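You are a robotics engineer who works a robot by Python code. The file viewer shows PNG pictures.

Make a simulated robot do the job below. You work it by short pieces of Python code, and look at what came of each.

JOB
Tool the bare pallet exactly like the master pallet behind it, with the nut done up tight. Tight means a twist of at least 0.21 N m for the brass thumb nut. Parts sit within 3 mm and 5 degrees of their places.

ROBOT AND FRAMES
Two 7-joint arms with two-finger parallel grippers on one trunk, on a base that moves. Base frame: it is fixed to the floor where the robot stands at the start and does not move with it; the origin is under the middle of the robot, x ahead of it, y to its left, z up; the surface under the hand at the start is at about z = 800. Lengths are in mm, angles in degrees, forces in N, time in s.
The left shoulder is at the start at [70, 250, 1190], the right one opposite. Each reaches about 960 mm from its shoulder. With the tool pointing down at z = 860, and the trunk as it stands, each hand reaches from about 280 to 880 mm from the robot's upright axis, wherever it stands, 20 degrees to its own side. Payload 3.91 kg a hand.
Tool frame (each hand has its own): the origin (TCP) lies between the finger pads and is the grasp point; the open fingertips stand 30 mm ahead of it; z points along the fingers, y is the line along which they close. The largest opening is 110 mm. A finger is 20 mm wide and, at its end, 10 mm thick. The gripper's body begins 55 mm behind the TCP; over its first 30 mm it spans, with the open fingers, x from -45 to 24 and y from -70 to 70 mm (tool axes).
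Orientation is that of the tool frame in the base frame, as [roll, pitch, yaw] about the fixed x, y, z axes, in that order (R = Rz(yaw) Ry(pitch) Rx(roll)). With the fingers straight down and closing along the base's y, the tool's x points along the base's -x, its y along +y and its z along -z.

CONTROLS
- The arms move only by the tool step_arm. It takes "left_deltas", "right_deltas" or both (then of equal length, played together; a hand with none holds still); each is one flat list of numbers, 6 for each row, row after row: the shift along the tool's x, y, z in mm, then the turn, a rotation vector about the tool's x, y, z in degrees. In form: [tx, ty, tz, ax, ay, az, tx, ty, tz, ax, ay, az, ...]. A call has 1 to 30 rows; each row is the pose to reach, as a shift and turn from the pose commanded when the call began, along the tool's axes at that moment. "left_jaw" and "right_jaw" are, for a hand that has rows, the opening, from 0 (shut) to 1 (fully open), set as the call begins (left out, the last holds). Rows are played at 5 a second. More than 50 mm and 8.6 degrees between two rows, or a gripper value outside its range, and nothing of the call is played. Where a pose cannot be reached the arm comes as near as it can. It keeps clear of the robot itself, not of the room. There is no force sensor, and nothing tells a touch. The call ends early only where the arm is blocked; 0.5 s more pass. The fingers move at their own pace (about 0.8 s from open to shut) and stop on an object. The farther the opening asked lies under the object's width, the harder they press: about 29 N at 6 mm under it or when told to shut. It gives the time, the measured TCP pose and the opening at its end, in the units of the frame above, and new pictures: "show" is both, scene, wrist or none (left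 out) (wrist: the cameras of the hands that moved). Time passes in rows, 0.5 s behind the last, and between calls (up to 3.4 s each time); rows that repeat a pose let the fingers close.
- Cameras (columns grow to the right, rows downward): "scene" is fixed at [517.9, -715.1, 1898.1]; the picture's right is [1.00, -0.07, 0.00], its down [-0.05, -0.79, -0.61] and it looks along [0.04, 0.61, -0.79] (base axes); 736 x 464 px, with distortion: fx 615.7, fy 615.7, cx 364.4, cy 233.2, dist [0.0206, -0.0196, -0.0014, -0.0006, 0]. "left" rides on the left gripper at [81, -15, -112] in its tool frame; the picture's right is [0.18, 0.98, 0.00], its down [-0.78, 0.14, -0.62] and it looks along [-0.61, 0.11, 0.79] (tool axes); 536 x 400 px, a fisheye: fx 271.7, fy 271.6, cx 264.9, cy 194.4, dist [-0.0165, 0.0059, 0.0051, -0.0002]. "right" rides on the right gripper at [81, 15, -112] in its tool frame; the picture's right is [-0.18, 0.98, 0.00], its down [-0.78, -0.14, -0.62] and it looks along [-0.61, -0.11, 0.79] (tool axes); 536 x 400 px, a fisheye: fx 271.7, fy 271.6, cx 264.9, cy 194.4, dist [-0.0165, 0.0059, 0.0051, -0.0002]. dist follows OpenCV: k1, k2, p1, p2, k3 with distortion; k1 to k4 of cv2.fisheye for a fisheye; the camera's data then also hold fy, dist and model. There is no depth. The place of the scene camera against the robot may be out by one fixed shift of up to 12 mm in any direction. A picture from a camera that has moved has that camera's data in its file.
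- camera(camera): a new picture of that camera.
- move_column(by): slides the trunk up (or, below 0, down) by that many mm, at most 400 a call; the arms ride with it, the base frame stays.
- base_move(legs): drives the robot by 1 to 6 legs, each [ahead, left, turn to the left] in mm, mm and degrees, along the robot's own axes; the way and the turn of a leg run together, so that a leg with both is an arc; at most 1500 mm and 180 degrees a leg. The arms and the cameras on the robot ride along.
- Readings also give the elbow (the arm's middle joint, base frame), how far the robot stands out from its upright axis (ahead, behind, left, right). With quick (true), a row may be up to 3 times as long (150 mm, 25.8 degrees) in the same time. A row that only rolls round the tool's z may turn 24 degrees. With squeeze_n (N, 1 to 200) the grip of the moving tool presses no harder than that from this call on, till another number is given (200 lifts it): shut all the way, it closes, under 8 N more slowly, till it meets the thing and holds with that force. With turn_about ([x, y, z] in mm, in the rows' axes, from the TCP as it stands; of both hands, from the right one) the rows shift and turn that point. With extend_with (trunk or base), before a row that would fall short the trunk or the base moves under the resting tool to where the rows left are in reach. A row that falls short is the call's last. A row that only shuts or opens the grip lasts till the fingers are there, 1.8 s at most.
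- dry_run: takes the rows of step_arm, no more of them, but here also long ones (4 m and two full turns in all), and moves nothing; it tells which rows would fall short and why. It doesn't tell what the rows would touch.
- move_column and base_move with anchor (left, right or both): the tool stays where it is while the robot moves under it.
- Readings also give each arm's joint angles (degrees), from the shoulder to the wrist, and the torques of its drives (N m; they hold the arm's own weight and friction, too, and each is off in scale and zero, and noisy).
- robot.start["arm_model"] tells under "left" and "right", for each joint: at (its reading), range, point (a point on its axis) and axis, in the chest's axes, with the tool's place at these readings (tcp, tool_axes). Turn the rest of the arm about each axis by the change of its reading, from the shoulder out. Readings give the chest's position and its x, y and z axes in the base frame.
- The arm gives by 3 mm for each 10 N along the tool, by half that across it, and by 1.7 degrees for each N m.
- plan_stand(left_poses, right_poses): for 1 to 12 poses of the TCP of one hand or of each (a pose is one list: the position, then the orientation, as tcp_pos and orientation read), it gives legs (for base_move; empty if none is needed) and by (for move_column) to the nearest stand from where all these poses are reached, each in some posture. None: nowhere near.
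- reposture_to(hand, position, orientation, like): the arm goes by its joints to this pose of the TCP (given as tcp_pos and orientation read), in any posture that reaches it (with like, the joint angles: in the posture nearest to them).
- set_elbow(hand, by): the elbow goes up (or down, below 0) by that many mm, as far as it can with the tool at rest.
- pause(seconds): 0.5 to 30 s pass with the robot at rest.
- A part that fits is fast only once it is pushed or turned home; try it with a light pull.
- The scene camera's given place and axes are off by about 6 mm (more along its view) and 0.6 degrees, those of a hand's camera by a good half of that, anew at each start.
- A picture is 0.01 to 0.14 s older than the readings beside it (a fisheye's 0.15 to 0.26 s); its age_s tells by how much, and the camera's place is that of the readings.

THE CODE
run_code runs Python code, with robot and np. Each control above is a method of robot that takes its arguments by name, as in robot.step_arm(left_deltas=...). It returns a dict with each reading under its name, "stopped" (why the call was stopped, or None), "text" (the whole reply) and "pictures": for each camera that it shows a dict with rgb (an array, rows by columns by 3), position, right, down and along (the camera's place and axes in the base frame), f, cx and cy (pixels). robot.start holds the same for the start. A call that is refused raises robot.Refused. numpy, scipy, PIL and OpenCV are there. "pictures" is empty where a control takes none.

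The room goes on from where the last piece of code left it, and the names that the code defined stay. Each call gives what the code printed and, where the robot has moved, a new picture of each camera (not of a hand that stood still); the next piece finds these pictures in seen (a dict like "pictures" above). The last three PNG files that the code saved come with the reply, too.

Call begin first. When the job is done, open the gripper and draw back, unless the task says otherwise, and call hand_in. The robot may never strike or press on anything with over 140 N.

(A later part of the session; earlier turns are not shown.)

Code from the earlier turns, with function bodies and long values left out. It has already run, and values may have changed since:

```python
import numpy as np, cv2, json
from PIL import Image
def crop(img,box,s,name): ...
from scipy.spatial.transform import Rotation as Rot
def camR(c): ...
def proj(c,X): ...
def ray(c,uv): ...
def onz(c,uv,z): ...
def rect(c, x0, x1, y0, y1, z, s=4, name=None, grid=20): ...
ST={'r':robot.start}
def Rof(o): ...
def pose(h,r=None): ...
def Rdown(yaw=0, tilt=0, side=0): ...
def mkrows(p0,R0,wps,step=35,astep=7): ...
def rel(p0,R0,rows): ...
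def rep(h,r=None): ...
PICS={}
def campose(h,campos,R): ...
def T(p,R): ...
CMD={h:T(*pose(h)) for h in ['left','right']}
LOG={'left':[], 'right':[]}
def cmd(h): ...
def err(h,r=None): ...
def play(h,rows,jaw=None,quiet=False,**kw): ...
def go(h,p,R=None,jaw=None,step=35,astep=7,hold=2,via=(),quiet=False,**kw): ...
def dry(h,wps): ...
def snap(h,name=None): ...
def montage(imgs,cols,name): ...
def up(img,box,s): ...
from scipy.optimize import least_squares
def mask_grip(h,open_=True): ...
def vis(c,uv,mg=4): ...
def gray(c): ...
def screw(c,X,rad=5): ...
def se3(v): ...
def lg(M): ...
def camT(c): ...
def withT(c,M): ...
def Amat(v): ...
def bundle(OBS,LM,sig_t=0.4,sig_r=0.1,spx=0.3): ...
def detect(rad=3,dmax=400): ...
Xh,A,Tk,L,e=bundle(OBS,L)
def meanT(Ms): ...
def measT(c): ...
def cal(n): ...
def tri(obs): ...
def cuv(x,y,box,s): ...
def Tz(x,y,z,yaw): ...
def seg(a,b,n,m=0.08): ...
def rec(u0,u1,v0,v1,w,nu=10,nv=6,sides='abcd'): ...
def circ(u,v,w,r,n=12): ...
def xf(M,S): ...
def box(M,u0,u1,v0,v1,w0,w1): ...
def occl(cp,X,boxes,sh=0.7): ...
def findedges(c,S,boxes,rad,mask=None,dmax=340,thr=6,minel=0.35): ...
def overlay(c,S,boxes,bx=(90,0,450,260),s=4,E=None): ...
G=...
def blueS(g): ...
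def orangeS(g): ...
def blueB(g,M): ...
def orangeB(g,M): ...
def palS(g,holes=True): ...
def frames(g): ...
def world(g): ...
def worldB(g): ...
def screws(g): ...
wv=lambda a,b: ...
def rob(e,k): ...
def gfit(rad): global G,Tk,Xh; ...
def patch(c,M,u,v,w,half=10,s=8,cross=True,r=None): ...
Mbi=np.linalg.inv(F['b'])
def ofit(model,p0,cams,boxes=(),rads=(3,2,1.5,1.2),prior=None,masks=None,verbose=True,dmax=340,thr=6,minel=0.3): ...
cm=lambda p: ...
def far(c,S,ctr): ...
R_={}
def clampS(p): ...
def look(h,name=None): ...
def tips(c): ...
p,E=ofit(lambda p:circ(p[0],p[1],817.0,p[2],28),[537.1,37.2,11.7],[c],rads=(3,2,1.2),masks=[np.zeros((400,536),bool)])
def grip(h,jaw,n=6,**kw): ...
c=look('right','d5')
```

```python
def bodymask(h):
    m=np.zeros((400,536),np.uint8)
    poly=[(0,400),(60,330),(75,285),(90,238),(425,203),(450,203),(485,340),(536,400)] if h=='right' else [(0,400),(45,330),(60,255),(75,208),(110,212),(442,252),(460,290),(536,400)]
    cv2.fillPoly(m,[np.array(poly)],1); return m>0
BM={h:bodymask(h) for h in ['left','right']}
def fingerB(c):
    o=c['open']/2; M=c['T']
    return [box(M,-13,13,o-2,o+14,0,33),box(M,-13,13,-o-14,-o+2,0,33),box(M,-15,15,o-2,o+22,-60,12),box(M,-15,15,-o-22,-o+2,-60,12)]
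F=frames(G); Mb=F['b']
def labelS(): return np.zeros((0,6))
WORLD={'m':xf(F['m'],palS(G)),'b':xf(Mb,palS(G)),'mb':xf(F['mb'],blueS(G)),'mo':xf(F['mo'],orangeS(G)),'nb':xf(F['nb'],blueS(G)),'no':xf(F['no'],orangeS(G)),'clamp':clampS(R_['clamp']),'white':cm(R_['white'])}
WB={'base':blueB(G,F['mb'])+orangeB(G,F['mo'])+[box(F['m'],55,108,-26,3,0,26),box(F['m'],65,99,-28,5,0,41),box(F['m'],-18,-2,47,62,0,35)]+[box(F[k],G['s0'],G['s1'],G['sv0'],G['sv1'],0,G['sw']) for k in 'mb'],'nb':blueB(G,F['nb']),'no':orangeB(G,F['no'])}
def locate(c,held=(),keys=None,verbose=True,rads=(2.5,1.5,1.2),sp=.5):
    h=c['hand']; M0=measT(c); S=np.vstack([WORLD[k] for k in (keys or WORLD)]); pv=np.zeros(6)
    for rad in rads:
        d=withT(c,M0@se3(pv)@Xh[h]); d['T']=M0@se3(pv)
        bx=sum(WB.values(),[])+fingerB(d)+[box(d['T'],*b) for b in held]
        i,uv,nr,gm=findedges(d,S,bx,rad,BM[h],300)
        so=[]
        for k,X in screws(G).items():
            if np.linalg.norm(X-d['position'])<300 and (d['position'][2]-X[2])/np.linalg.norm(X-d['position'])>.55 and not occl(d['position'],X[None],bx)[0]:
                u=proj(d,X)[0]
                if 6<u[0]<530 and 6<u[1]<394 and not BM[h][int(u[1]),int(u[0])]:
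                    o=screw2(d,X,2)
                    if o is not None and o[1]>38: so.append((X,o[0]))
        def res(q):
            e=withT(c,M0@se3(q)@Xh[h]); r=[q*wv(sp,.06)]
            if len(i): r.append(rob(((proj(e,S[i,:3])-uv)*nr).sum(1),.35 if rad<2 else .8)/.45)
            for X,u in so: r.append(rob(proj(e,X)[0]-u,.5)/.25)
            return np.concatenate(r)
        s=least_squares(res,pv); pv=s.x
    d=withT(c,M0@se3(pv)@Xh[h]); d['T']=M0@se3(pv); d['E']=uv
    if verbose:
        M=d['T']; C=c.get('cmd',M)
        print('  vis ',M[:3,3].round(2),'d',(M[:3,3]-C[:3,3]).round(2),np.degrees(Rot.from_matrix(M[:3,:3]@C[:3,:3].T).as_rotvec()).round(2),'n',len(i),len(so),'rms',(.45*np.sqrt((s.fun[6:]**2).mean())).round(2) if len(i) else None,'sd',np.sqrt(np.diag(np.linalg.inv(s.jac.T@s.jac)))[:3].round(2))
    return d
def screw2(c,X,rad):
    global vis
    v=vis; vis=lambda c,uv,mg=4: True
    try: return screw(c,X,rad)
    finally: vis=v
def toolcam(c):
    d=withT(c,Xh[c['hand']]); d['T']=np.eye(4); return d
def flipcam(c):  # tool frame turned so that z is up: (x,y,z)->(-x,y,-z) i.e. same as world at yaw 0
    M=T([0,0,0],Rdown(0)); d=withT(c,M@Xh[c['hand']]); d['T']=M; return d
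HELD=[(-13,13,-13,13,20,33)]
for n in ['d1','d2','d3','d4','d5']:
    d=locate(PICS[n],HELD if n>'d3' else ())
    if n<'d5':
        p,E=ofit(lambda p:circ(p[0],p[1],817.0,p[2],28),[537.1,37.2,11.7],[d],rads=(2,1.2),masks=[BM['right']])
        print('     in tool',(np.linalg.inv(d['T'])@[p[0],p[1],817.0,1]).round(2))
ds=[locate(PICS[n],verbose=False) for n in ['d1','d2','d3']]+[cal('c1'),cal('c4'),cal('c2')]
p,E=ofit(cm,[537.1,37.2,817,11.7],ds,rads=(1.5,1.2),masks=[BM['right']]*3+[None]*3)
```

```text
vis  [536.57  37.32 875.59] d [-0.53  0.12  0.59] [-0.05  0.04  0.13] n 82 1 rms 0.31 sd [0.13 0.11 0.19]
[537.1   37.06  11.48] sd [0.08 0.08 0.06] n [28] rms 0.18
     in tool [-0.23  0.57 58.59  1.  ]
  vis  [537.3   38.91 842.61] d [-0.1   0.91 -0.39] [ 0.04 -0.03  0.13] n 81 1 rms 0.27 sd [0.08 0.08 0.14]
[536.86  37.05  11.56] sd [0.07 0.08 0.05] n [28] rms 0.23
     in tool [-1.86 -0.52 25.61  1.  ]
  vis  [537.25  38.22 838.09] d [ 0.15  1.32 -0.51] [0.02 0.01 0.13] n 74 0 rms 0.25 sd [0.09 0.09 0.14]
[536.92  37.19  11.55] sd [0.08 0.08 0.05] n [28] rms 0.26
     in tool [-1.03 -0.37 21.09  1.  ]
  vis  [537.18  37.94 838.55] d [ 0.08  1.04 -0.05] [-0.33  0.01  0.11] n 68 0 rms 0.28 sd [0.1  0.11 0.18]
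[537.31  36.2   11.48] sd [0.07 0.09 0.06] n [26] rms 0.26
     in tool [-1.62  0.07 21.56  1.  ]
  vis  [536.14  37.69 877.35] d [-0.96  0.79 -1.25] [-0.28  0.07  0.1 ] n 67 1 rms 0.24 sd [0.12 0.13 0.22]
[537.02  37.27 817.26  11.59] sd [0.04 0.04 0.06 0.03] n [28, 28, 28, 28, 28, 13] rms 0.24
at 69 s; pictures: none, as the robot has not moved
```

```python
def PW(u,v,w=0): return (Mb@[u,v,w,1])[:3]
def cylfit(c,p0,r,hgt,rads=(2,1.2),prior=(2,2,.01,.3),verbose=True):
    # held upright cylinder in the tool frame: top centre (x,y,z), radius; near bottom arc too
    d=flipcam(c); q0=[-p0[0],p0[1],-p0[2],r]
    q,E=ofit(lambda q:circ(q[0],q[1],q[2],q[3],32),q0,[d],boxes=[box(d['T'],-13,13,c['open']/2+.3,40,-50,33),box(d['T'],-13,13,-40,-c['open']/2-.3,-50,33)],rads=rads,masks=[BM[c['hand']]],prior=prior,verbose=False)
    out=np.array([-q[0],q[1],-q[2],q[3]])
    if verbose: print('  held top in tool',out.round(2),'n',len(E[0][0]))
    return out
for n in ['d4','d5']: cylfit(PICS[n],[-1.6,0,21.3],11.55,11)
YAW=G['ba']
tp=PW(-60,-12); print(tp)
R=Rdown(YAW); off=np.array([-1.6,0.05,32.5])
tgt=np.r_[tp[:2],838]-R@off; print(tgt)
go('right',tgt,R,via=[([545,30,915],R),([tgt[0],tgt[1],915],R)],step=30)
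c=look('right','d6'); d=locate(c,HELD); hd=cylfit(c,[-1.6,0,21.3],11.55,11)
print('disc bottom in pallet',(Mbi@d['T']@[hd[0],hd[1],32.5,1]).round(2))
Image.fromarray(overlay(d,WORLD['b'],[],(110,0,430,240),4)).save('a.png')
```

```text
held top in tool [-1.51  0.07 21.3  11.47] n 29
  held top in tool [-1.37  0.18 21.3  11.32] n 29
[797.85759198   8.90897051 822.50269097]
[797.74200615  10.50557313 870.5       ]
right t 72.2 cmd [797.7  10.5 870.5] err [ 1.2  1.9 -1.4] [ 0.1  -0.1   0.25] open 22.7 q [76.6, 8.2, -90.2, 64.2, -101.3, 82.0, -35.7] chestz 1207.0
  meas [799.03  12.12 869.23] d [ 1.29  1.62 -1.27] [ 0.1  -0.14  0.18] open 22.7
  vis  [799.13  11.02 868.89] d [ 1.39  0.52 -1.61] [ 0.11 -0.15  0.34] n 68 3 rms 0.47 sd [0.11 0.11 0.13]
  held top in tool [-1.03  0.24 21.3  11.41] n 27
disc bottom in pallet [-61.08 -10.31  13.88   1.  ]
at 72 s; pictures: scene, right, a.png
```

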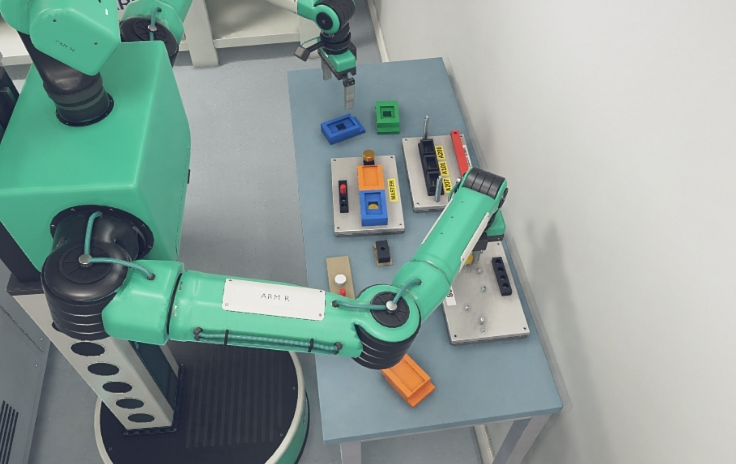

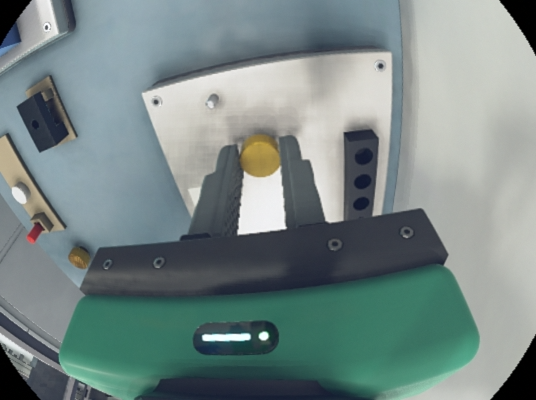

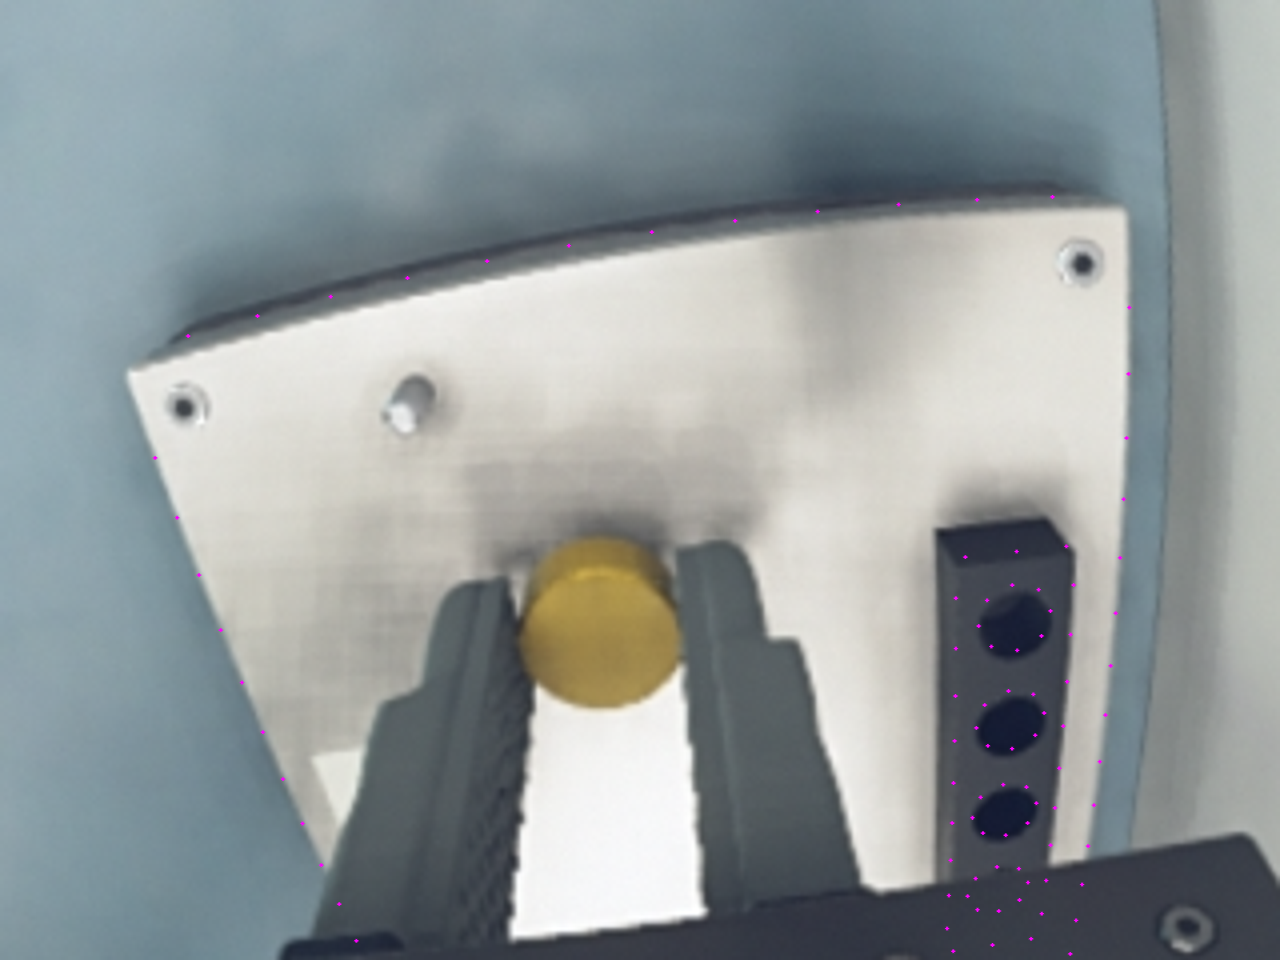

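```python
def locate(c,held=(),keys=None,verbose=True,rads=(0,4,2.5,1.5,1.2),sp=.6):
    h=c['hand']; M0=measT(c); S=np.vstack([WORLD[k] for k in (keys or WORLD)]); pv=np.zeros(6)
    for rad in rads:
        d=withT(c,M0@se3(pv)@Xh[h]); d['T']=M0@se3(pv)
        bx=sum(WB.values(),[])+fingerB(d)+[box(d['T'],*b) for b in held]
        i,uv,nr,gm=findedges(d,S,bx,rad,BM[h],300) if rad else ([],np.zeros((0,2)),None,None)
        so=[]
        for k,X in screws(G).items():
            if np.linalg.norm(X-d['position'])<300 and (d['position'][2]-X[2])/np.linalg.norm(X-d['position'])>.55 and not occl(d['position'],X[None],bx)[0]:
                u=proj(d,X)[0]
                if 8<u[0]<528 and 8<u[1]<392 and not BM[h][int(u[1]),int(u[0])]:
                    o=screw2(d,X,5 if rad in(0,4) else 2)
                    if o is not None and o[1]>40: so.append((X,o[0]))
        def res(q):
            e=withT(c,M0@se3(q)@Xh[h]); r=[q*wv(sp,.07)]
            if len(i): r.append(rob(((proj(e,S[i,:3])-uv)*nr).sum(1),.35 if rad<2 else 1.)/.45)
            for X,u in so: r.append(rob(proj(e,X)[0]-u,.5 if 0<rad<2 else 3)/.2)
            return np.concatenate(r)
        s=least_squares(res,pv); pv=s.x
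    d=withT(c,M0@se3(pv)@Xh[h]); d['T']=M0@se3(pv); d['E']=uv
    if verbose:
        M=d['T']; C=c.get('cmd',M)
        print('  vis ',M[:3,3].round(2),'d',(M[:3,3]-C[:3,3]).round(2),np.degrees(Rot.from_matrix(M[:3,:3]@C[:3,:3].T).as_rotvec()).round(2),'n',len(i),len(so),'rms',(.45*np.sqrt((s.fun[6:]**2).mean())).round(2) if len(i) else None,'pv',pv.round(2))
    return d
d=locate(PICS['d6'],HELD)
print(Mbi@d['T']@[hd[0],hd[1],32.5,1])
Image.fromarray(overlay(d,np.vstack([WORLD['b'],WORLD['m'],WORLD['clamp'],WORLD['white']]),[],(0,0,430,240),3.2,E=d['E'])).save('a.png')
montage([up(PICS[n]['rgb'],(225,120,300,190),8) for n in ['d4','d5','d6']],3,'b.png')
```

```text
vis  [798.84  13.16 869.2 ] d [ 1.1   2.65 -1.3 ] [ 0.06 -0.23  0.13] n 94 3 rms 0.2 pv [ 1.04 -0.14  0.03 -0.09 -0.05  0.05]
[-63.19845523 -10.47265138  14.19725093   1.        ]
at 72 s; pictures: a.png, b.png
```

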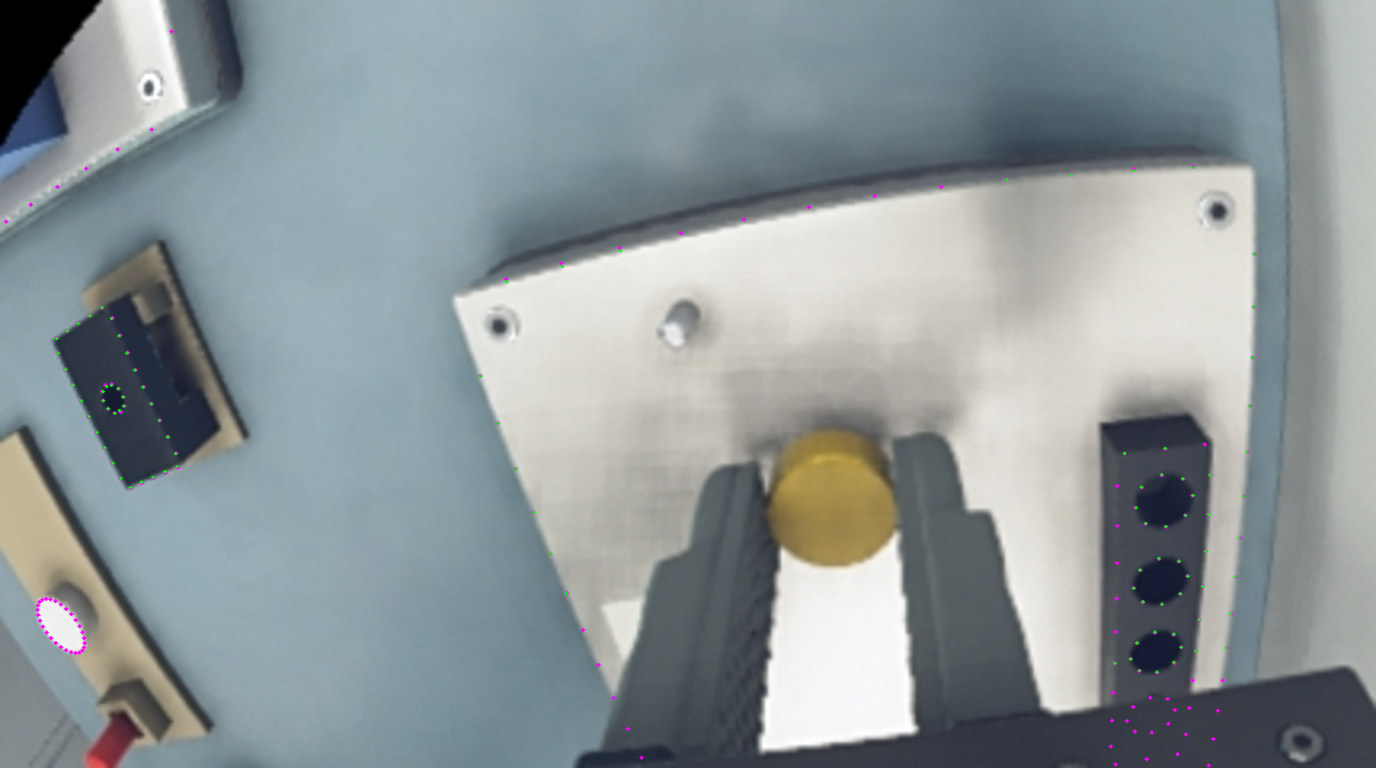

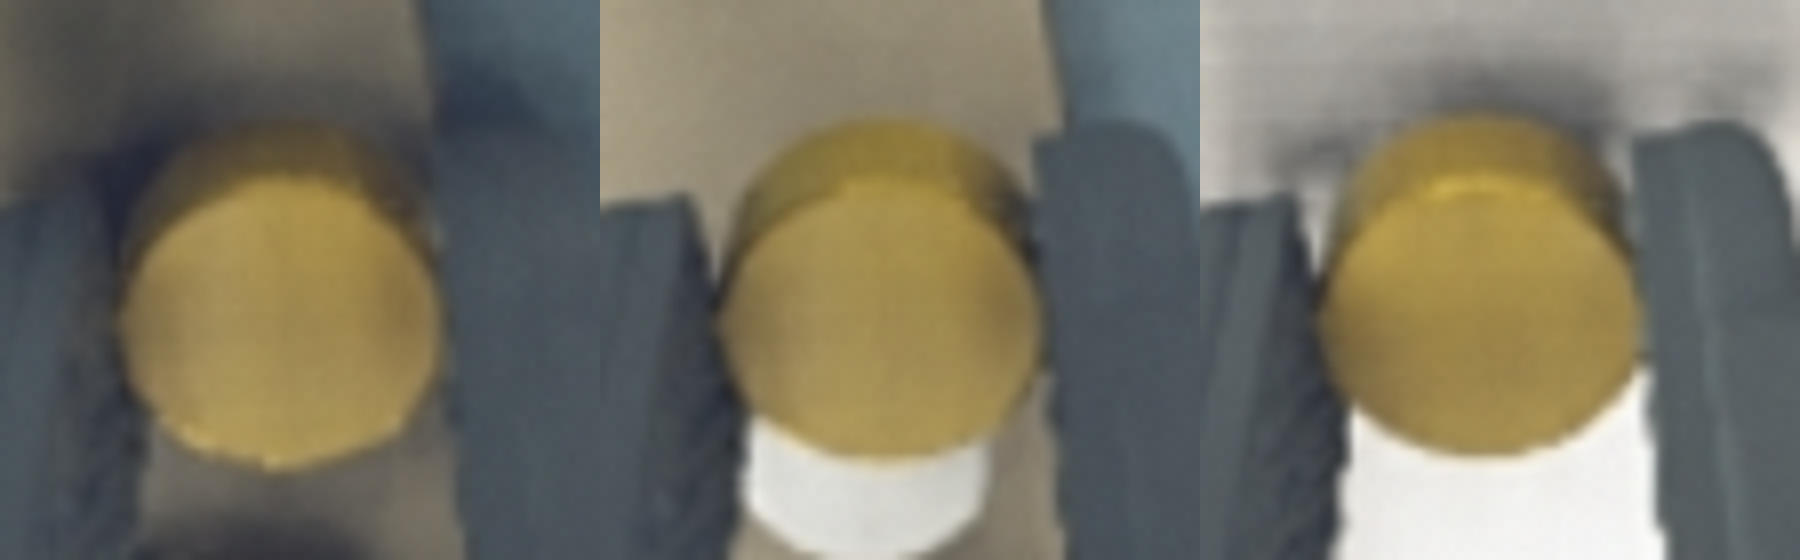

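```python
CNT=[0]
def meas(h,Tp,held,verbose=False):
    CNT[0]+=1; c=snap(h,f'k{CNT[0]}'); d=locate(c,held,verbose=verbose)
    Pp=Mbi@d['T']@Tp; v=lg(Pp)
    tq=ST['r'][h+'_joint torques']
    print(f'  k{CNT[0]} part in pallet',v[:3].round(2),'rot',v[3:].round(2),'| tcp-cmd',(d['T'][:3,3]-CMD[h][:3,3]).round(2),'open',c['open'],'tq',tq)
    return d,Pp
def correct(h,d,Tp,target,rot=True,gain=1.,step=8,hold=2,quiet=True,**kw):
    Tt=Mb@target@np.linalg.inv(Tp); M=d['T']; p,R=cmd(h)
    if rot:
        dR=Rot.from_rotvec(gain*Rot.from_matrix(Tt[:3,:3]@M[:3,:3].T).as_rotvec()).as_matrix(); dp=Tt[:3,3]-M[:3,3]
    else:
        dR=np.eye(3); dp=(Mb@target)[:3,3]-(M@Tp)[:3,3]
    return go(h,p+gain*dp,dR@R,step=step,hold=hold,quiet=quiet,**kw)
RP=Rdown(0).T   # part frame (z up, u away from the camera) in the tool frame
TpD=T([-1.3,0.1,32.5],RP)
for i in range(3):
    correct('right',d,TpD,Tz(-60,-12,11.5,0),rot=(i==0))
    d,Pp=meas('right',TpD,HELD)
```

```text
k1 part in pallet [-59.4  -12.15  11.16] rot [-0.12 -0.04 -0.14] | tcp-cmd [ 1.05  2.07 -1.64] open 22.7 tq [26.56, -1.99, 10.76, 3.16, 0.08, 0.04, -0.11]
  k2 part in pallet [-59.28 -12.18  12.06] rot [-0.14 -0.08 -0.15] | tcp-cmd [ 0.91  1.37 -1.08] open 22.7 tq [26.62, -1.2, 10.39, 3.41, 0.04, -0.11, -0.01]
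  k3 part in pallet [-59.22 -12.15  11.99] rot [-0.13 -0.07 -0.15] | tcp-cmd [ 0.78  0.58 -0.59] open 22.7 tq [26.58, -1.46, 10.53, 3.27, 0.01, -0.06, -0.09]
at 75 s; pictures: scene
```

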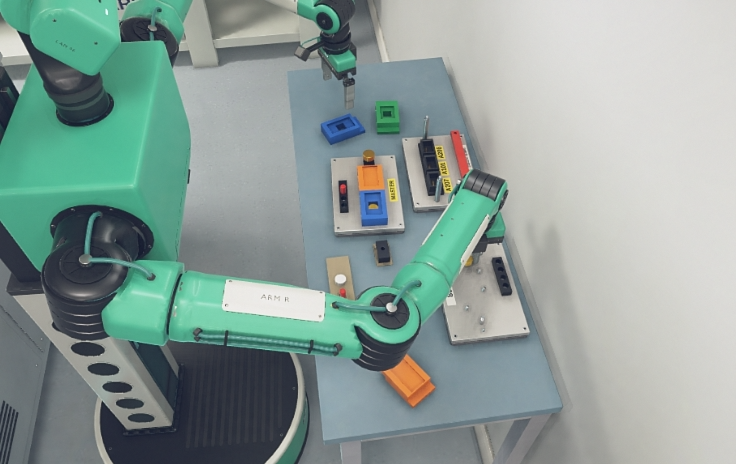

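```python
for w in (11,9.5):
    correct('right',d,TpD,Tz(-60,-12,w,0),rot=False)
    d,Pp=meas('right',TpD,HELD)
hd=cylfit(d,[-1.3,0,21.3],11.55,11)
```

```text
k4 part in pallet [-60.37 -12.19  11.03] rot [-0.13 -0.05 -0.13] | tcp-cmd [ 0.58  0.94 -0.55] open 22.7 tq [26.71, -1.3, 10.51, 3.51, -0.01, -0.08, -0.06]
  k5 part in pallet [-60.18 -12.15   9.88] rot [-0.12 -0.   -0.14] | tcp-cmd [ 0.42  1.08 -0.17] open 22.7 tq [26.77, -2.27, 10.5, 3.32, 0.01, -0.03, -0.07]
  held top in tool [-1.02  0.28 21.3  11.42] n 28
at 76 s; pictures: scene
```

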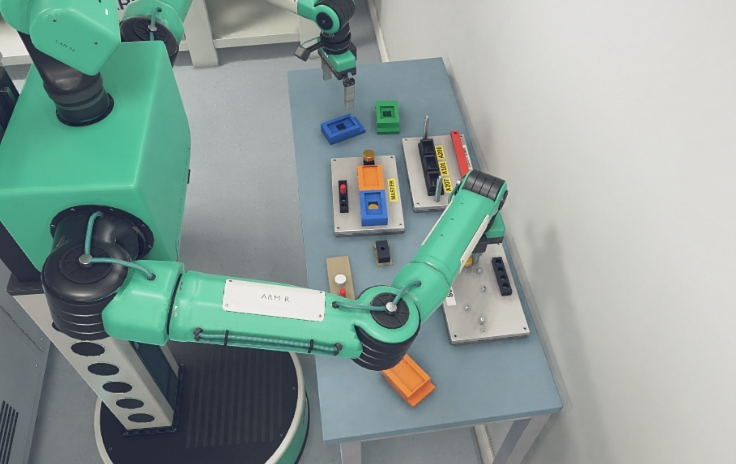

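```python
def down(h,dz,dxy=(0,0),hold=2,step=3,**kw):
    p,R=cmd(h); return go(h,p+np.r_[Mb[:2,:2]@np.array(dxy,float),-dz],R,step=step,hold=hold,quiet=True,**kw)
for i in range(3):
    down('right',2); d,Pp=meas('right',TpD,HELD); hd=cylfit(d,[-1.1,0.2,21.3],11.45,11)
Image.fromarray(up(d['rgb'],(180,70,350,230),5)).save('a.png')
```

```text
k6 part in pallet [-60.25 -12.14   7.81] rot [-0.14 -0.08 -0.14] | tcp-cmd [ 0.43  1.2  -0.25] open 22.7 tq [26.52, -1.75, 10.21, 3.27, 0.05, -0.06, -0.03]
  held top in tool [-0.95  0.31 21.3  11.48] n 29
  k7 part in pallet [-59.26 -12.23   6.56] rot [-0.13 -0.06 -0.14] | tcp-cmd [0.39 0.19 0.5 ] open 22.7 tq [26.56, -2.16, 10.36, 3.33, 0.01, -0.08, 0.0]
  held top in tool [-1.08  0.28 21.3  11.39] n 27
  k8 part in pallet [-59.63 -12.3    4.23] rot [-0.12 -0.04 -0.13] | tcp-cmd [0.29 0.55 0.18] open 22.7 tq [26.27, -1.75, 10.08, 3.76, 0.0, -0.16, -0.05]
  held top in tool [-1.12  0.26 21.3  11.37] n 26
at 78 s; pictures: scene, right, a.png
```

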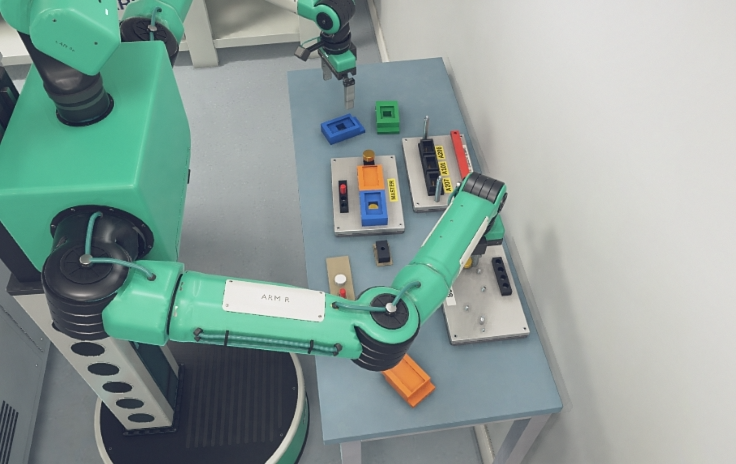

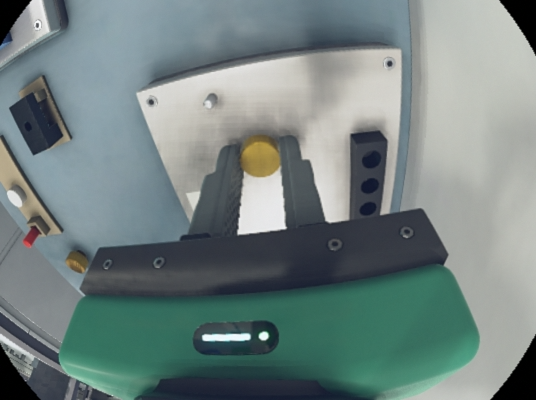

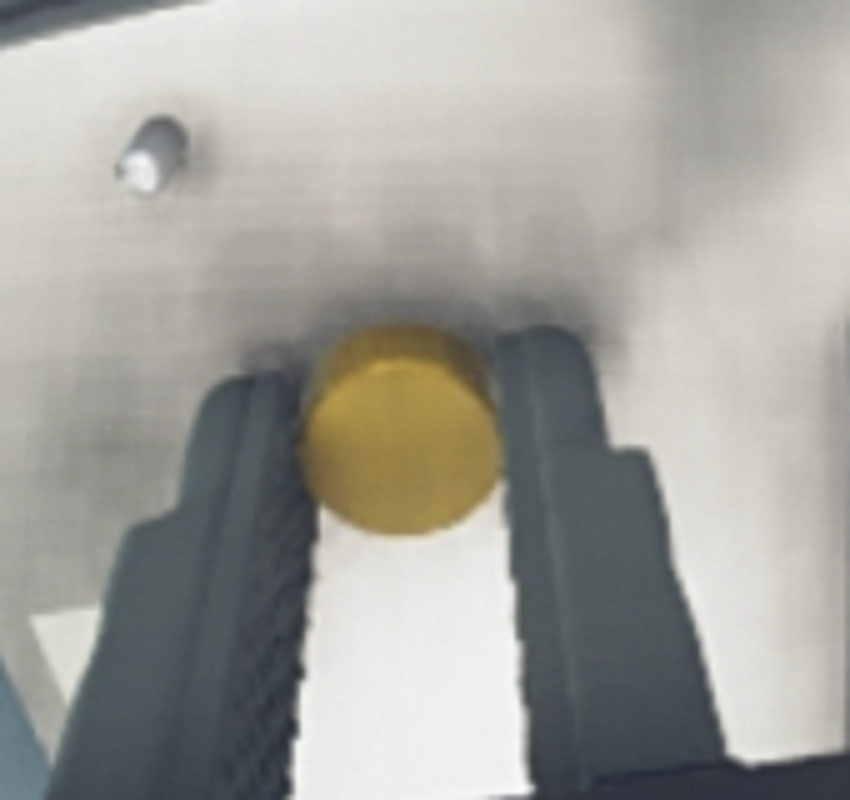

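```python
for dz in (2,2,1.5,1.5):
    down('right',dz); d,Pp=meas('right',TpD,HELD); hd=cylfit(d,[-1.1,0.2,21.3],11.45,11)
Image.fromarray(up(d['rgb'],(180,70,350,230),5)).save('a.png')
```

```text
k9 part in pallet [-59.64 -12.27   2.7 ] rot [-0.15 -0.07 -0.15] | tcp-cmd [0.33 0.57 0.64] open 22.7 tq [26.55, -2.6, 10.24, 3.14, 0.02, -0.04, -0.07]
  held top in tool [-1.    0.25 21.3  11.47] n 29
  k10 part in pallet [-59.69 -12.25   0.42] rot [-0.13 -0.24 -0.16] | tcp-cmd [0.34 0.72 0.36] open 22.7 tq [26.69, -3.91, 10.74, 3.87, 0.2, -0.42, -0.03]
  held top in tool [-0.98  0.28 21.3  11.48] n 29
  k11 part in pallet [-59.68 -12.29  -0.62] rot [-0.11 -0.15 -0.1 ] | tcp-cmd [0.29 0.66 0.83] open 22.7 tq [26.16, -2.41, 10.4, 3.98, 0.18, -0.27, -0.06]
  held top in tool [-1.08  0.23 21.3  11.43] n 27
  k12 part in pallet [-59.71 -12.31  -0.95] rot [-0.03 -0.15 -0.12] | tcp-cmd [0.22 0.69 1.99] open 22.7 tq [24.9, -2.52, 9.48, 2.85, 0.14, -0.14, -0.08]
  held top in tool [-1.    0.24 21.3  11.48] n 28
at 81 s; pictures: scene, right, a.png
```

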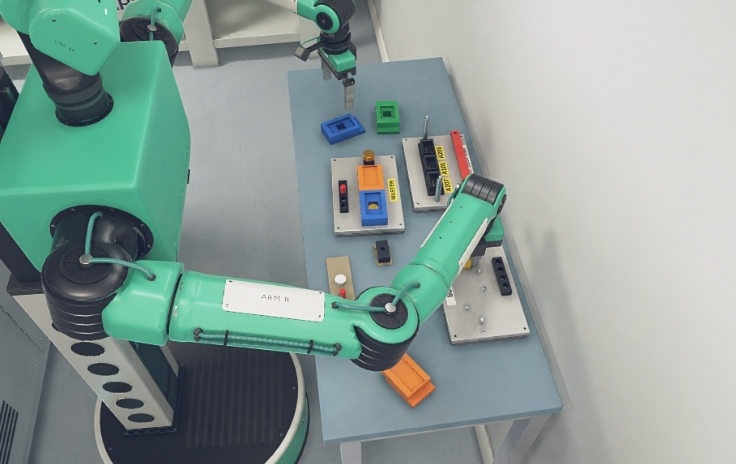

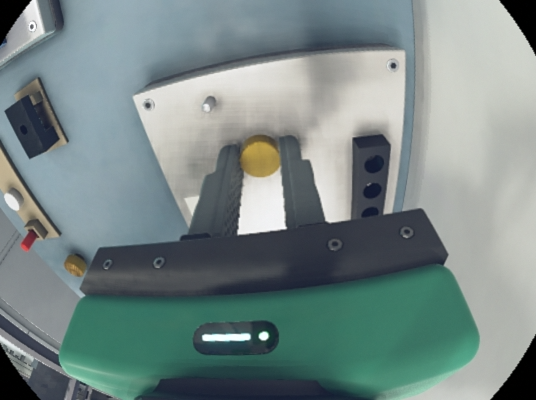

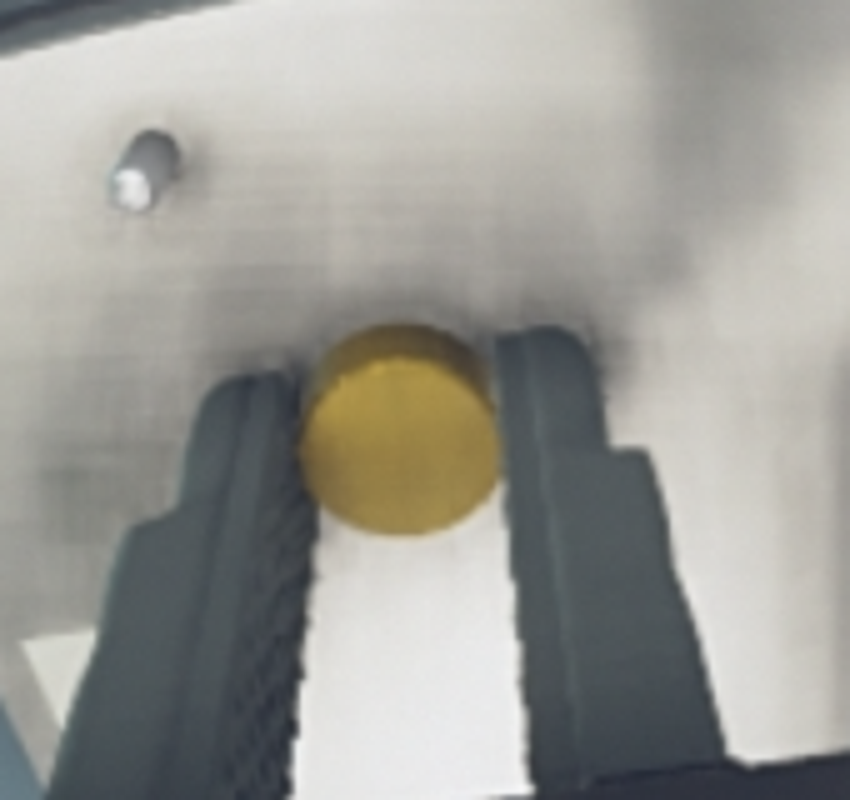

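```python
down('right',1.5); d,Pp=meas('right',TpD,HELD)
down('right',-2.5)
grip('right',38/110,4,quiet=True)
down('right',-35,step=12)
c=look('right','d7'); d=locate(c)
go('right',[790,-40,915],Rdown(YAW,10)); c=look('right','d8'); d2=locate(c)
p,E=ofit(cm,list(PW(-60,-12,10.5))+[11.5],[d,d2],masks=[BM['right']]*2)
print(Mbi@np.r_[p[:3],1])
# close views of the stud
go('right',[800,-150,900],Rdown(YAW,0),jaw=80/110); look('right','st1')
go('right',[803,-190,900],Rdown(YAW,10)); look('right','st2')
go('right',[810,-135,895],Rdown(0,0),via=[([805,-160,910],Rdown(-45,0))]); look('right','st3')
go('right',[760,-135,895],Rdown(0,-25)); look('right','st4')
ds=[locate(PICS[n]) for n in ['st1','st2','st3','st4']]
montage([patch(d,Mb,83,-12,w,25,7) for w in (0,29) for d in ds],4,'a.png')
montage([up(d['rgb'],(150,0,390,180),3) for d in ds],2,'b.png')
```

```text
k13 part in pallet [-59.77 -12.27  -1.1 ] rot [-0.01 -0.08 -0.13] | tcp-cmd [0.25 0.71 3.34] open 22.7 tq [23.03, -2.53, 8.46, 3.06, 0.05, -0.31, -0.07]
  meas [797.39   8.7  888.81] d [ 0.19 -0.6   0.75] [-0.05  0.01  0.04] open 37.8
  vis  [797.21   9.56 886.64] d [ 0.01  0.26 -1.42] [-0.1  -0.11  0.04] n 100 3 rms 0.23 pv [ 3.13 -1.6   1.91 -0.14 -0.04  0.19]
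right t 86.1 cmd [790. -40. 915.] err [ 1.3 -0.3  1.7] [-0.1   0.09  0.07] open 37.8 q [76.9, 20.1, -84.5, 75.9, -96.1, 79.8, -37.4] chestz 1208.1
  meas [791.08 -39.76 916.28] d [1.08 0.24 1.28] [-0.02  0.04  0.02] open 37.8
  vis  [790.48 -37.56 915.74] d [0.48 2.44 0.74] [ 0.    0.03 -0.  ] n 110 2 rms 0.25 pv [ 4.25 -2.17  0.77 -0.04  0.08  0.21]
[797.97   9.3  832.2   12.05] sd [0.06 0.09 0.33 0.06] n [25, 28] rms 0.23
[-60.3900024  -11.87088709   9.69246242   1.        ]
right t 87.4 cmd [ 800. -150.  900.] err [0.3 1.  2.1] [ 0.11 -0.2   0.05] open 80.4 q [78.3, 28.1, -88.2, 77.8, -99.5, 83.8, -42.3] chestz 1208.1
  meas [ 800.76 -148.99  901.86] d [0.76 1.01 1.86] [ 0.12 -0.19 -0.  ] open 80.4
right t 88.7 cmd [ 803. -190.  900.] err [-0.5 -1.   1.8] [ 0.1  -0.09 -0.17] open 80.4 q [75.3, 35.1, -83.6, 78.4, -93.8, 78.7, -50.1] chestz 1207.2
  meas [ 803.31 -190.52  902.07] d [ 0.31 -0.52  2.07] [ 0.08 -0.11 -0.09] open 80.4
right t 91.9 cmd [ 810. -135.  895.] err [-0.6 -0.1  0.4] [-0.1 -0.   0.1] open 80.4 q [79.4, 25.4, -90.7, 74.3, -98.1, 82.2, -130.4] chestz 1207.2
  meas [ 810.27 -135.3   895.25] d [ 0.27 -0.3   0.25] [-0.13 -0.08  0.1 ] open 80.4
right t 93.3 cmd [ 760. -135.  895.] err [-0.8  0.   0.9] [ 0.18 -0.1  -0.02] open 80.4 q [78.3, 35.7, -95.4, 101.7, -126.5, 71.5, -106.0] chestz 1207.2
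  meas [ 760.24 -134.71  895.43] d [0.24 0.29 0.43] [ 0.22 -0.05 -0.04] open 80.4
  vis  [ 800.58 -148.52  901.82] d [0.58 1.48 1.82] [ 0.13 -0.23  0.03] n 40 2 rms 0.16 pv [ 0.48 -0.16  0.05 -0.04  0.01 -0.03]
  vis  [ 803.58 -188.56  900.96] d [0.58 1.44 0.96] [ 0.07 -0.1  -0.06] n 46 2 rms 0.18 pv [ 1.72  0.34  1.43  0.02  0.   -0.03]
  vis  [ 810.69 -136.25  895.71] d [ 0.69 -1.25  0.71] [-0.07 -0.11 -0.22] n 72 4 rms 0.21 pv [-0.42 -0.96 -0.46 -0.06 -0.04  0.33]
  vis  [ 759.34 -136.1   895.8 ] d [-0.66 -1.1   0.8 ] [ 0.28 -0.17 -0.1 ] n 65 2 rms 0.23 pv [ 0.65 -1.38 -0.71 -0.02 -0.12  0.08]
at 93 s; pictures: scene, right, a.png, b.png
```

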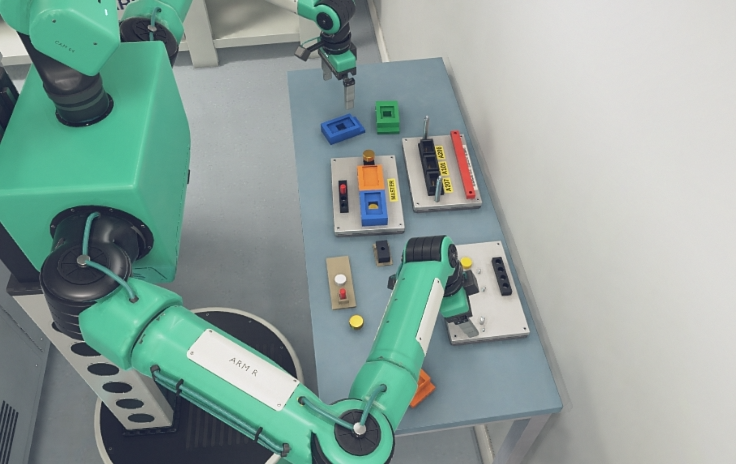

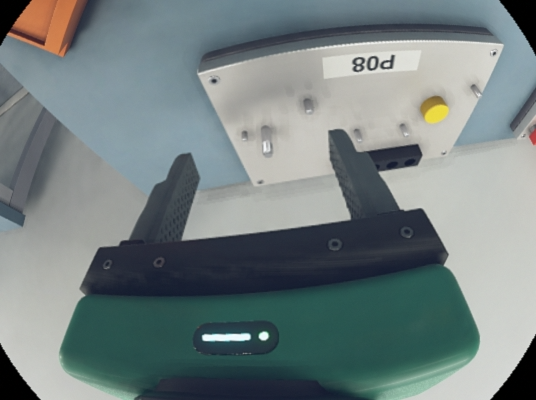

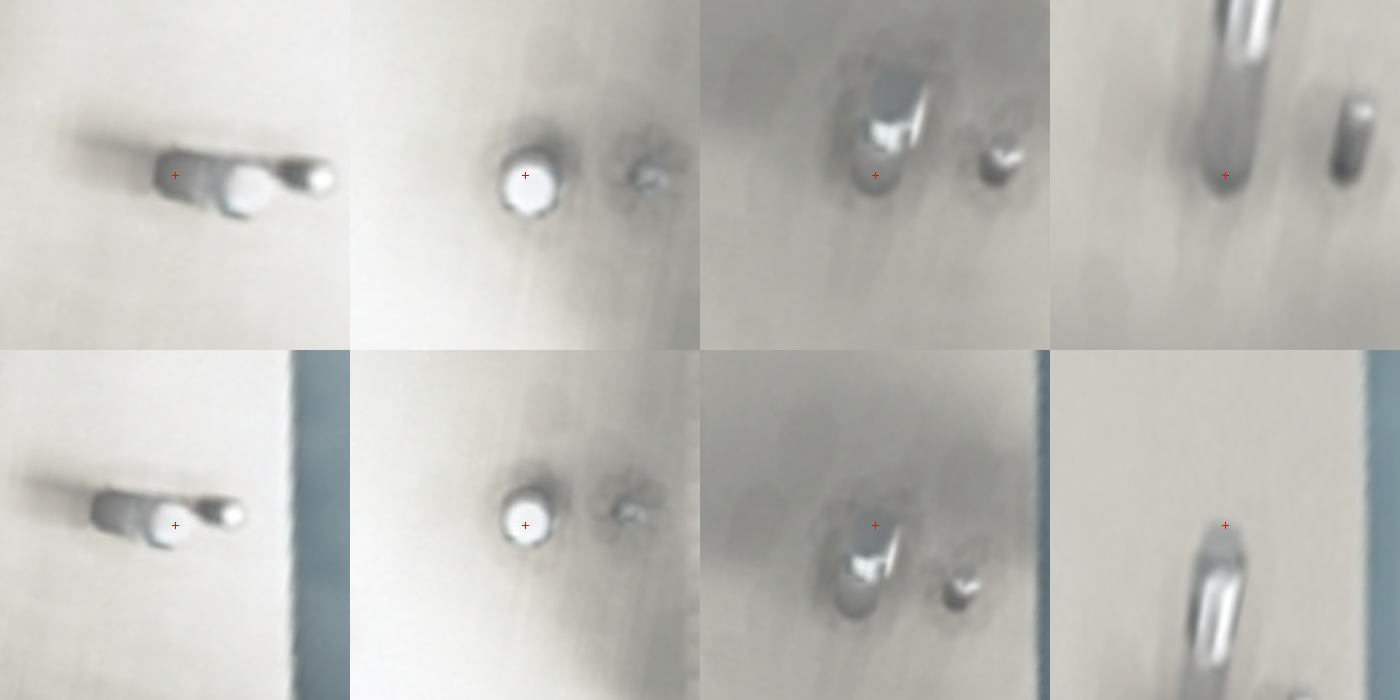

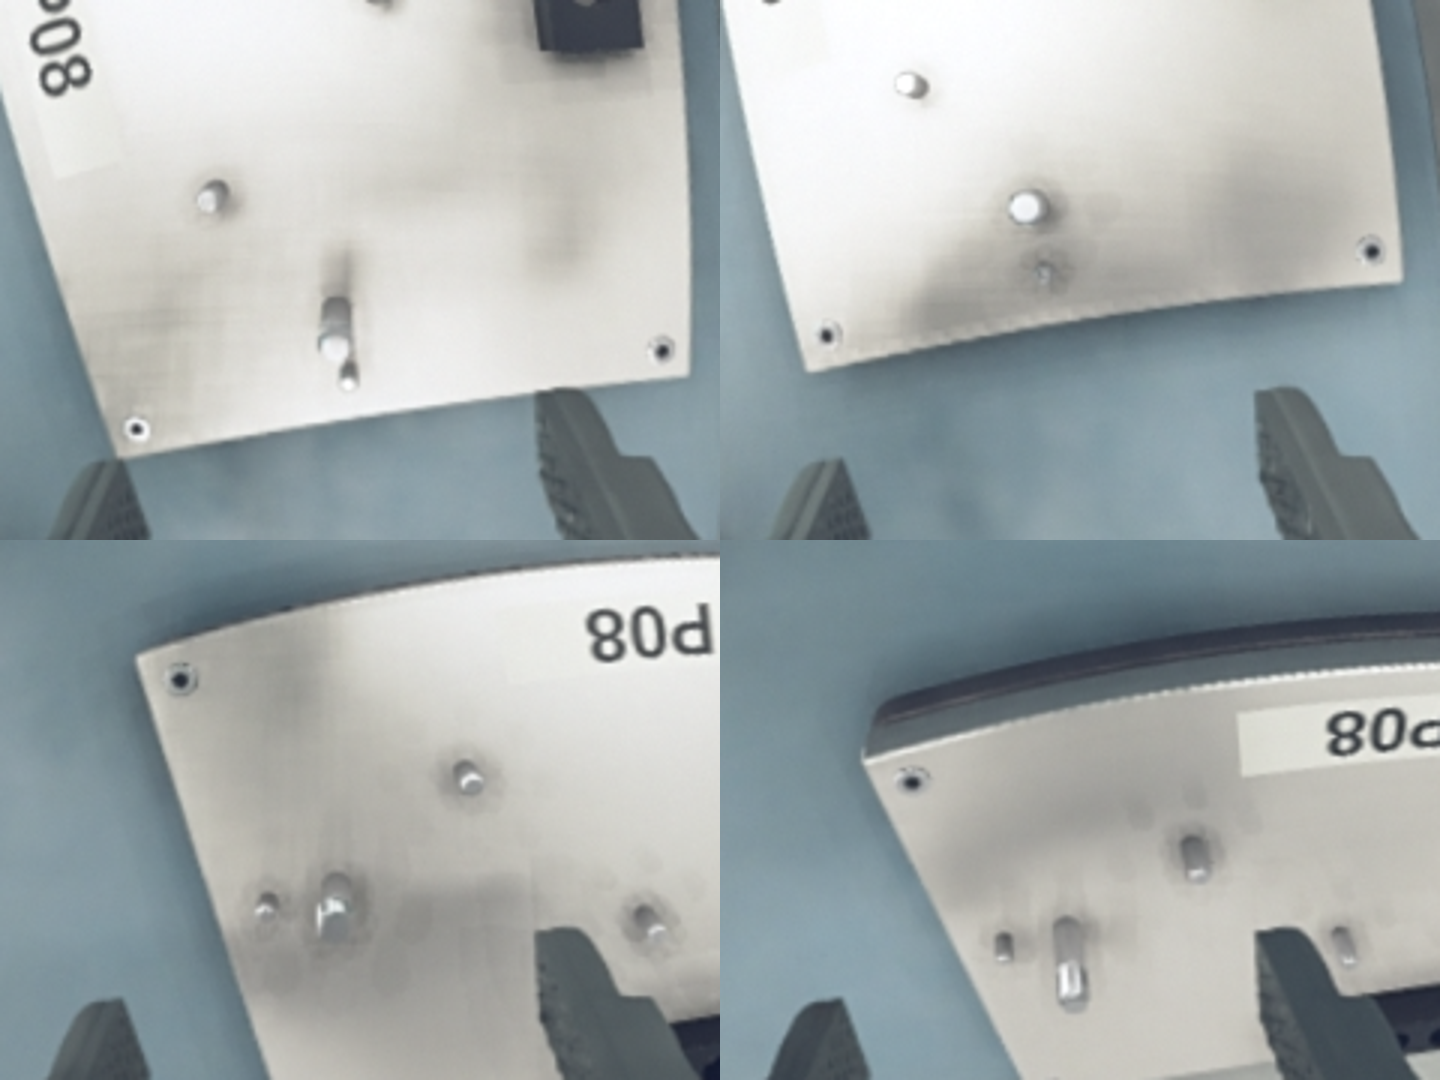

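```python
_measT=measT
def measT(c): return c['MT'] if 'MT' in c else _measT(c)
_snap=snap
def snap(h,name=None):
    c=_snap(h,name)
    if h!='scene': c['MT']=_measT(c)
    return c
go('right',[638.9,-229.4,960],Rdown(-53.66),via=[([750,-150,950],Rdown(0,-15))],jaw=78/110)
WORLD['disc']=xf(Mb,circ(-60.2,-11.9,10.3,11.7,16)); WB['disc']=[box(Mb,-72,-48,-24,0,0,10.5)]
R=Rdown(G['nba']); go('left',[G['nbx'],G['nby'],872],R,jaw=78/110,step=20)
c=look('left','g1'); d=locate(c)
def partfit(d,Sfun,Bfun,M0,free6=False,rads=(3,2,1.2),verbose=True,extra=()):
    # pose of a part (wire model Sfun in its own frame) from one or more located views
    ds=d if isinstance(d,list) else [d]; S0=Sfun(G)
    pr=[3,3,3,3,3,3] if free6 else [3,3,.01,.01,.01,3]
    p,E=ofit(lambda p:xf(M0@se3(p),S0),np.zeros(6),ds,boxes=lambda p:Bfun(G,M0@se3(p))+fingerB(ds[0])+list(extra),rads=rads,prior=pr,masks=[BM[x['hand']] for x in ds],verbose=verbose)
    return M0@se3(p)
Mn=partfit(d,blueS,blueB,F['nb']); print('nest in tool',lg(np.linalg.inv(RP_:=T([0,0,0],RP))@np.linalg.inv(d['T'])@Mn).round(2))
```

```text
right t 95.9 cmd [ 638.9 -229.4  960. ] err [ 0.8 -1.1 -0.6] [0.08 0.06 0.16] open 78.3 q [79.7, 51.7, -86.9, 114.4, -98.0, 88.0, -63.7] chestz 1211.5
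left t 97.5 cmd [553.4 459.2 872. ] err [-1.   2.  -1.1] [ 0.09  0.04 -0.1 ] open 78.1 q [52.4, 82.4, -73.5, 115.9, 76.1, -73.5, 57.5] chestz 1211.5
  meas [553.5  460.29 871.85] d [ 0.13  1.09 -0.15] [ 0.08  0.04 -0.15] open 78.1
  vis  [554.15 460.68 871.  ] d [ 0.78  1.48 -1.  ] [ 0.07  0.09 -0.1 ] n 95 2 rms 0.22 pv [-0.75  0.1   0.85 -0.01  0.05 -0.05]
[-0.02 -0.01  0.   -0.   -0.   -0.  ] sd [0.05 0.04 0.01 0.01 0.01 0.1 ] n [70] rms 0.16
nest in tool [ -1.24  -1.2  -70.98  -0.1   -0.06   0.1 ]
at 98 s; pictures: scene, right, left
```

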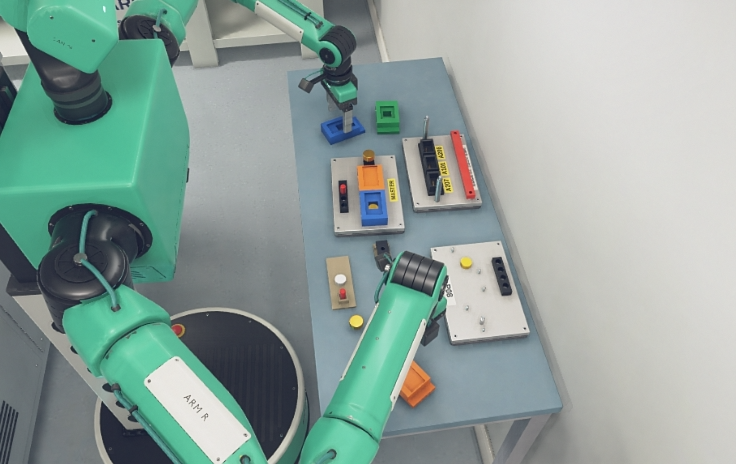

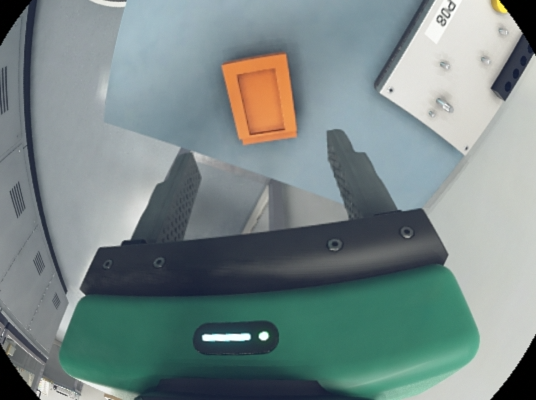

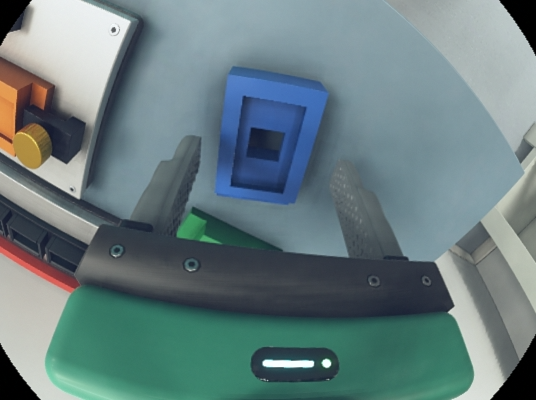

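```python
tg=(F['nb']@[3,0,0,1])[:3]
go('left',[tg[0]-.7,tg[1]-1.4,837],step=10)
c=look('left','g2'); d=locate(c)
RPT=T([0,0,0],RP)
def intool(d,M): return lg(np.linalg.inv(RPT)@np.linalg.inv(d['T'])@M)
print('nest in tool',intool(d,F['nb']).round(2))
grip('left',0,8,squeeze_n=29)
c=look('left','g3'); d=locate(c)
Mn=partfit(d,blueS,blueB,F['nb'],True); print('nest in tool',intool(d,Mn).round(2)); TpB=np.linalg.inv(d['T'])@Mn
del WORLD['nb'],WB['nb']
down('left',-60,step=12)
c=look('left','g4'); Mn=partfit(c,blueS,blueB,c['T']@TpB,True); print('nest in tool',intool(c,Mn).round(2)); TpB=np.linalg.inv(c['T'])@Mn
Image.fromarray(overlay(c,xf(Mn,blueS(G)),[],(150,60,390,260),4)).save('a.png')
```

```text
left t 98.8 cmd [555.4 459.  837. ] err [-0.8 -0.2 -2. ] [ 0.09  0.04 -0.1 ] open 78.1 q [49.6, 80.1, -74.9, 113.3, 73.3, -70.1, 57.9] chestz 1211.5
  meas [554.85 458.41 835.7 ] d [-0.59 -0.56 -1.3 ] [ 0.04  0.06 -0.12] open 78.1
  vis  [555.77 459.04 835.93] d [ 0.33  0.08 -1.07] [-0.    0.11 -0.1 ] n 76 1 rms 0.25 pv [-1.09  0.23 -0.24  0.02  0.06 -0.01]
nest in tool [ -2.08   1.05 -35.92  -0.04  -0.1    0.1 ]
left t 100.8 cmd [555.4 459.  837. ] err [-0.8  1.3 -0.4] [ 0.15  0.17 -0.1 ] open 57.4 q [49.6, 80.1, -74.8, 113.2, 73.4, -70.1, 57.6] chestz 1211.5
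  meas [555.08 459.99 836.53] d [-0.35  1.03 -0.47] [ 0.09  0.16 -0.12] open 57.4
  vis  [555.8  459.49 836.02] d [ 0.36  0.52 -0.98] [ 0.03  0.19 -0.03] n 66 1 rms 0.22 pv [-0.47 -0.74  0.5   0.04  0.06 -0.1 ]
[-0.16 -0.19  0.37 -0.32  0.08  0.07] sd [0.19 0.19 0.2  0.43 0.2  0.1 ] n [52] rms 0.13
nest in tool [ -2.41   0.42 -35.65  -0.42  -0.09   0.1 ]
  meas [555.75 459.08 896.04] d [ 0.31  0.12 -0.96] [ 0.02  0.16 -0.09] open 57.4
[ 0.09 -0.03 -0.08 -0.08 -0.06 -0.03] sd [0.2  0.2  0.21 0.46 0.21 0.1 ] n [49] rms 0.14
nest in tool [ -2.32   0.39 -35.73  -0.5   -0.15   0.06]
at 102 s; pictures: scene, left, a.png
```

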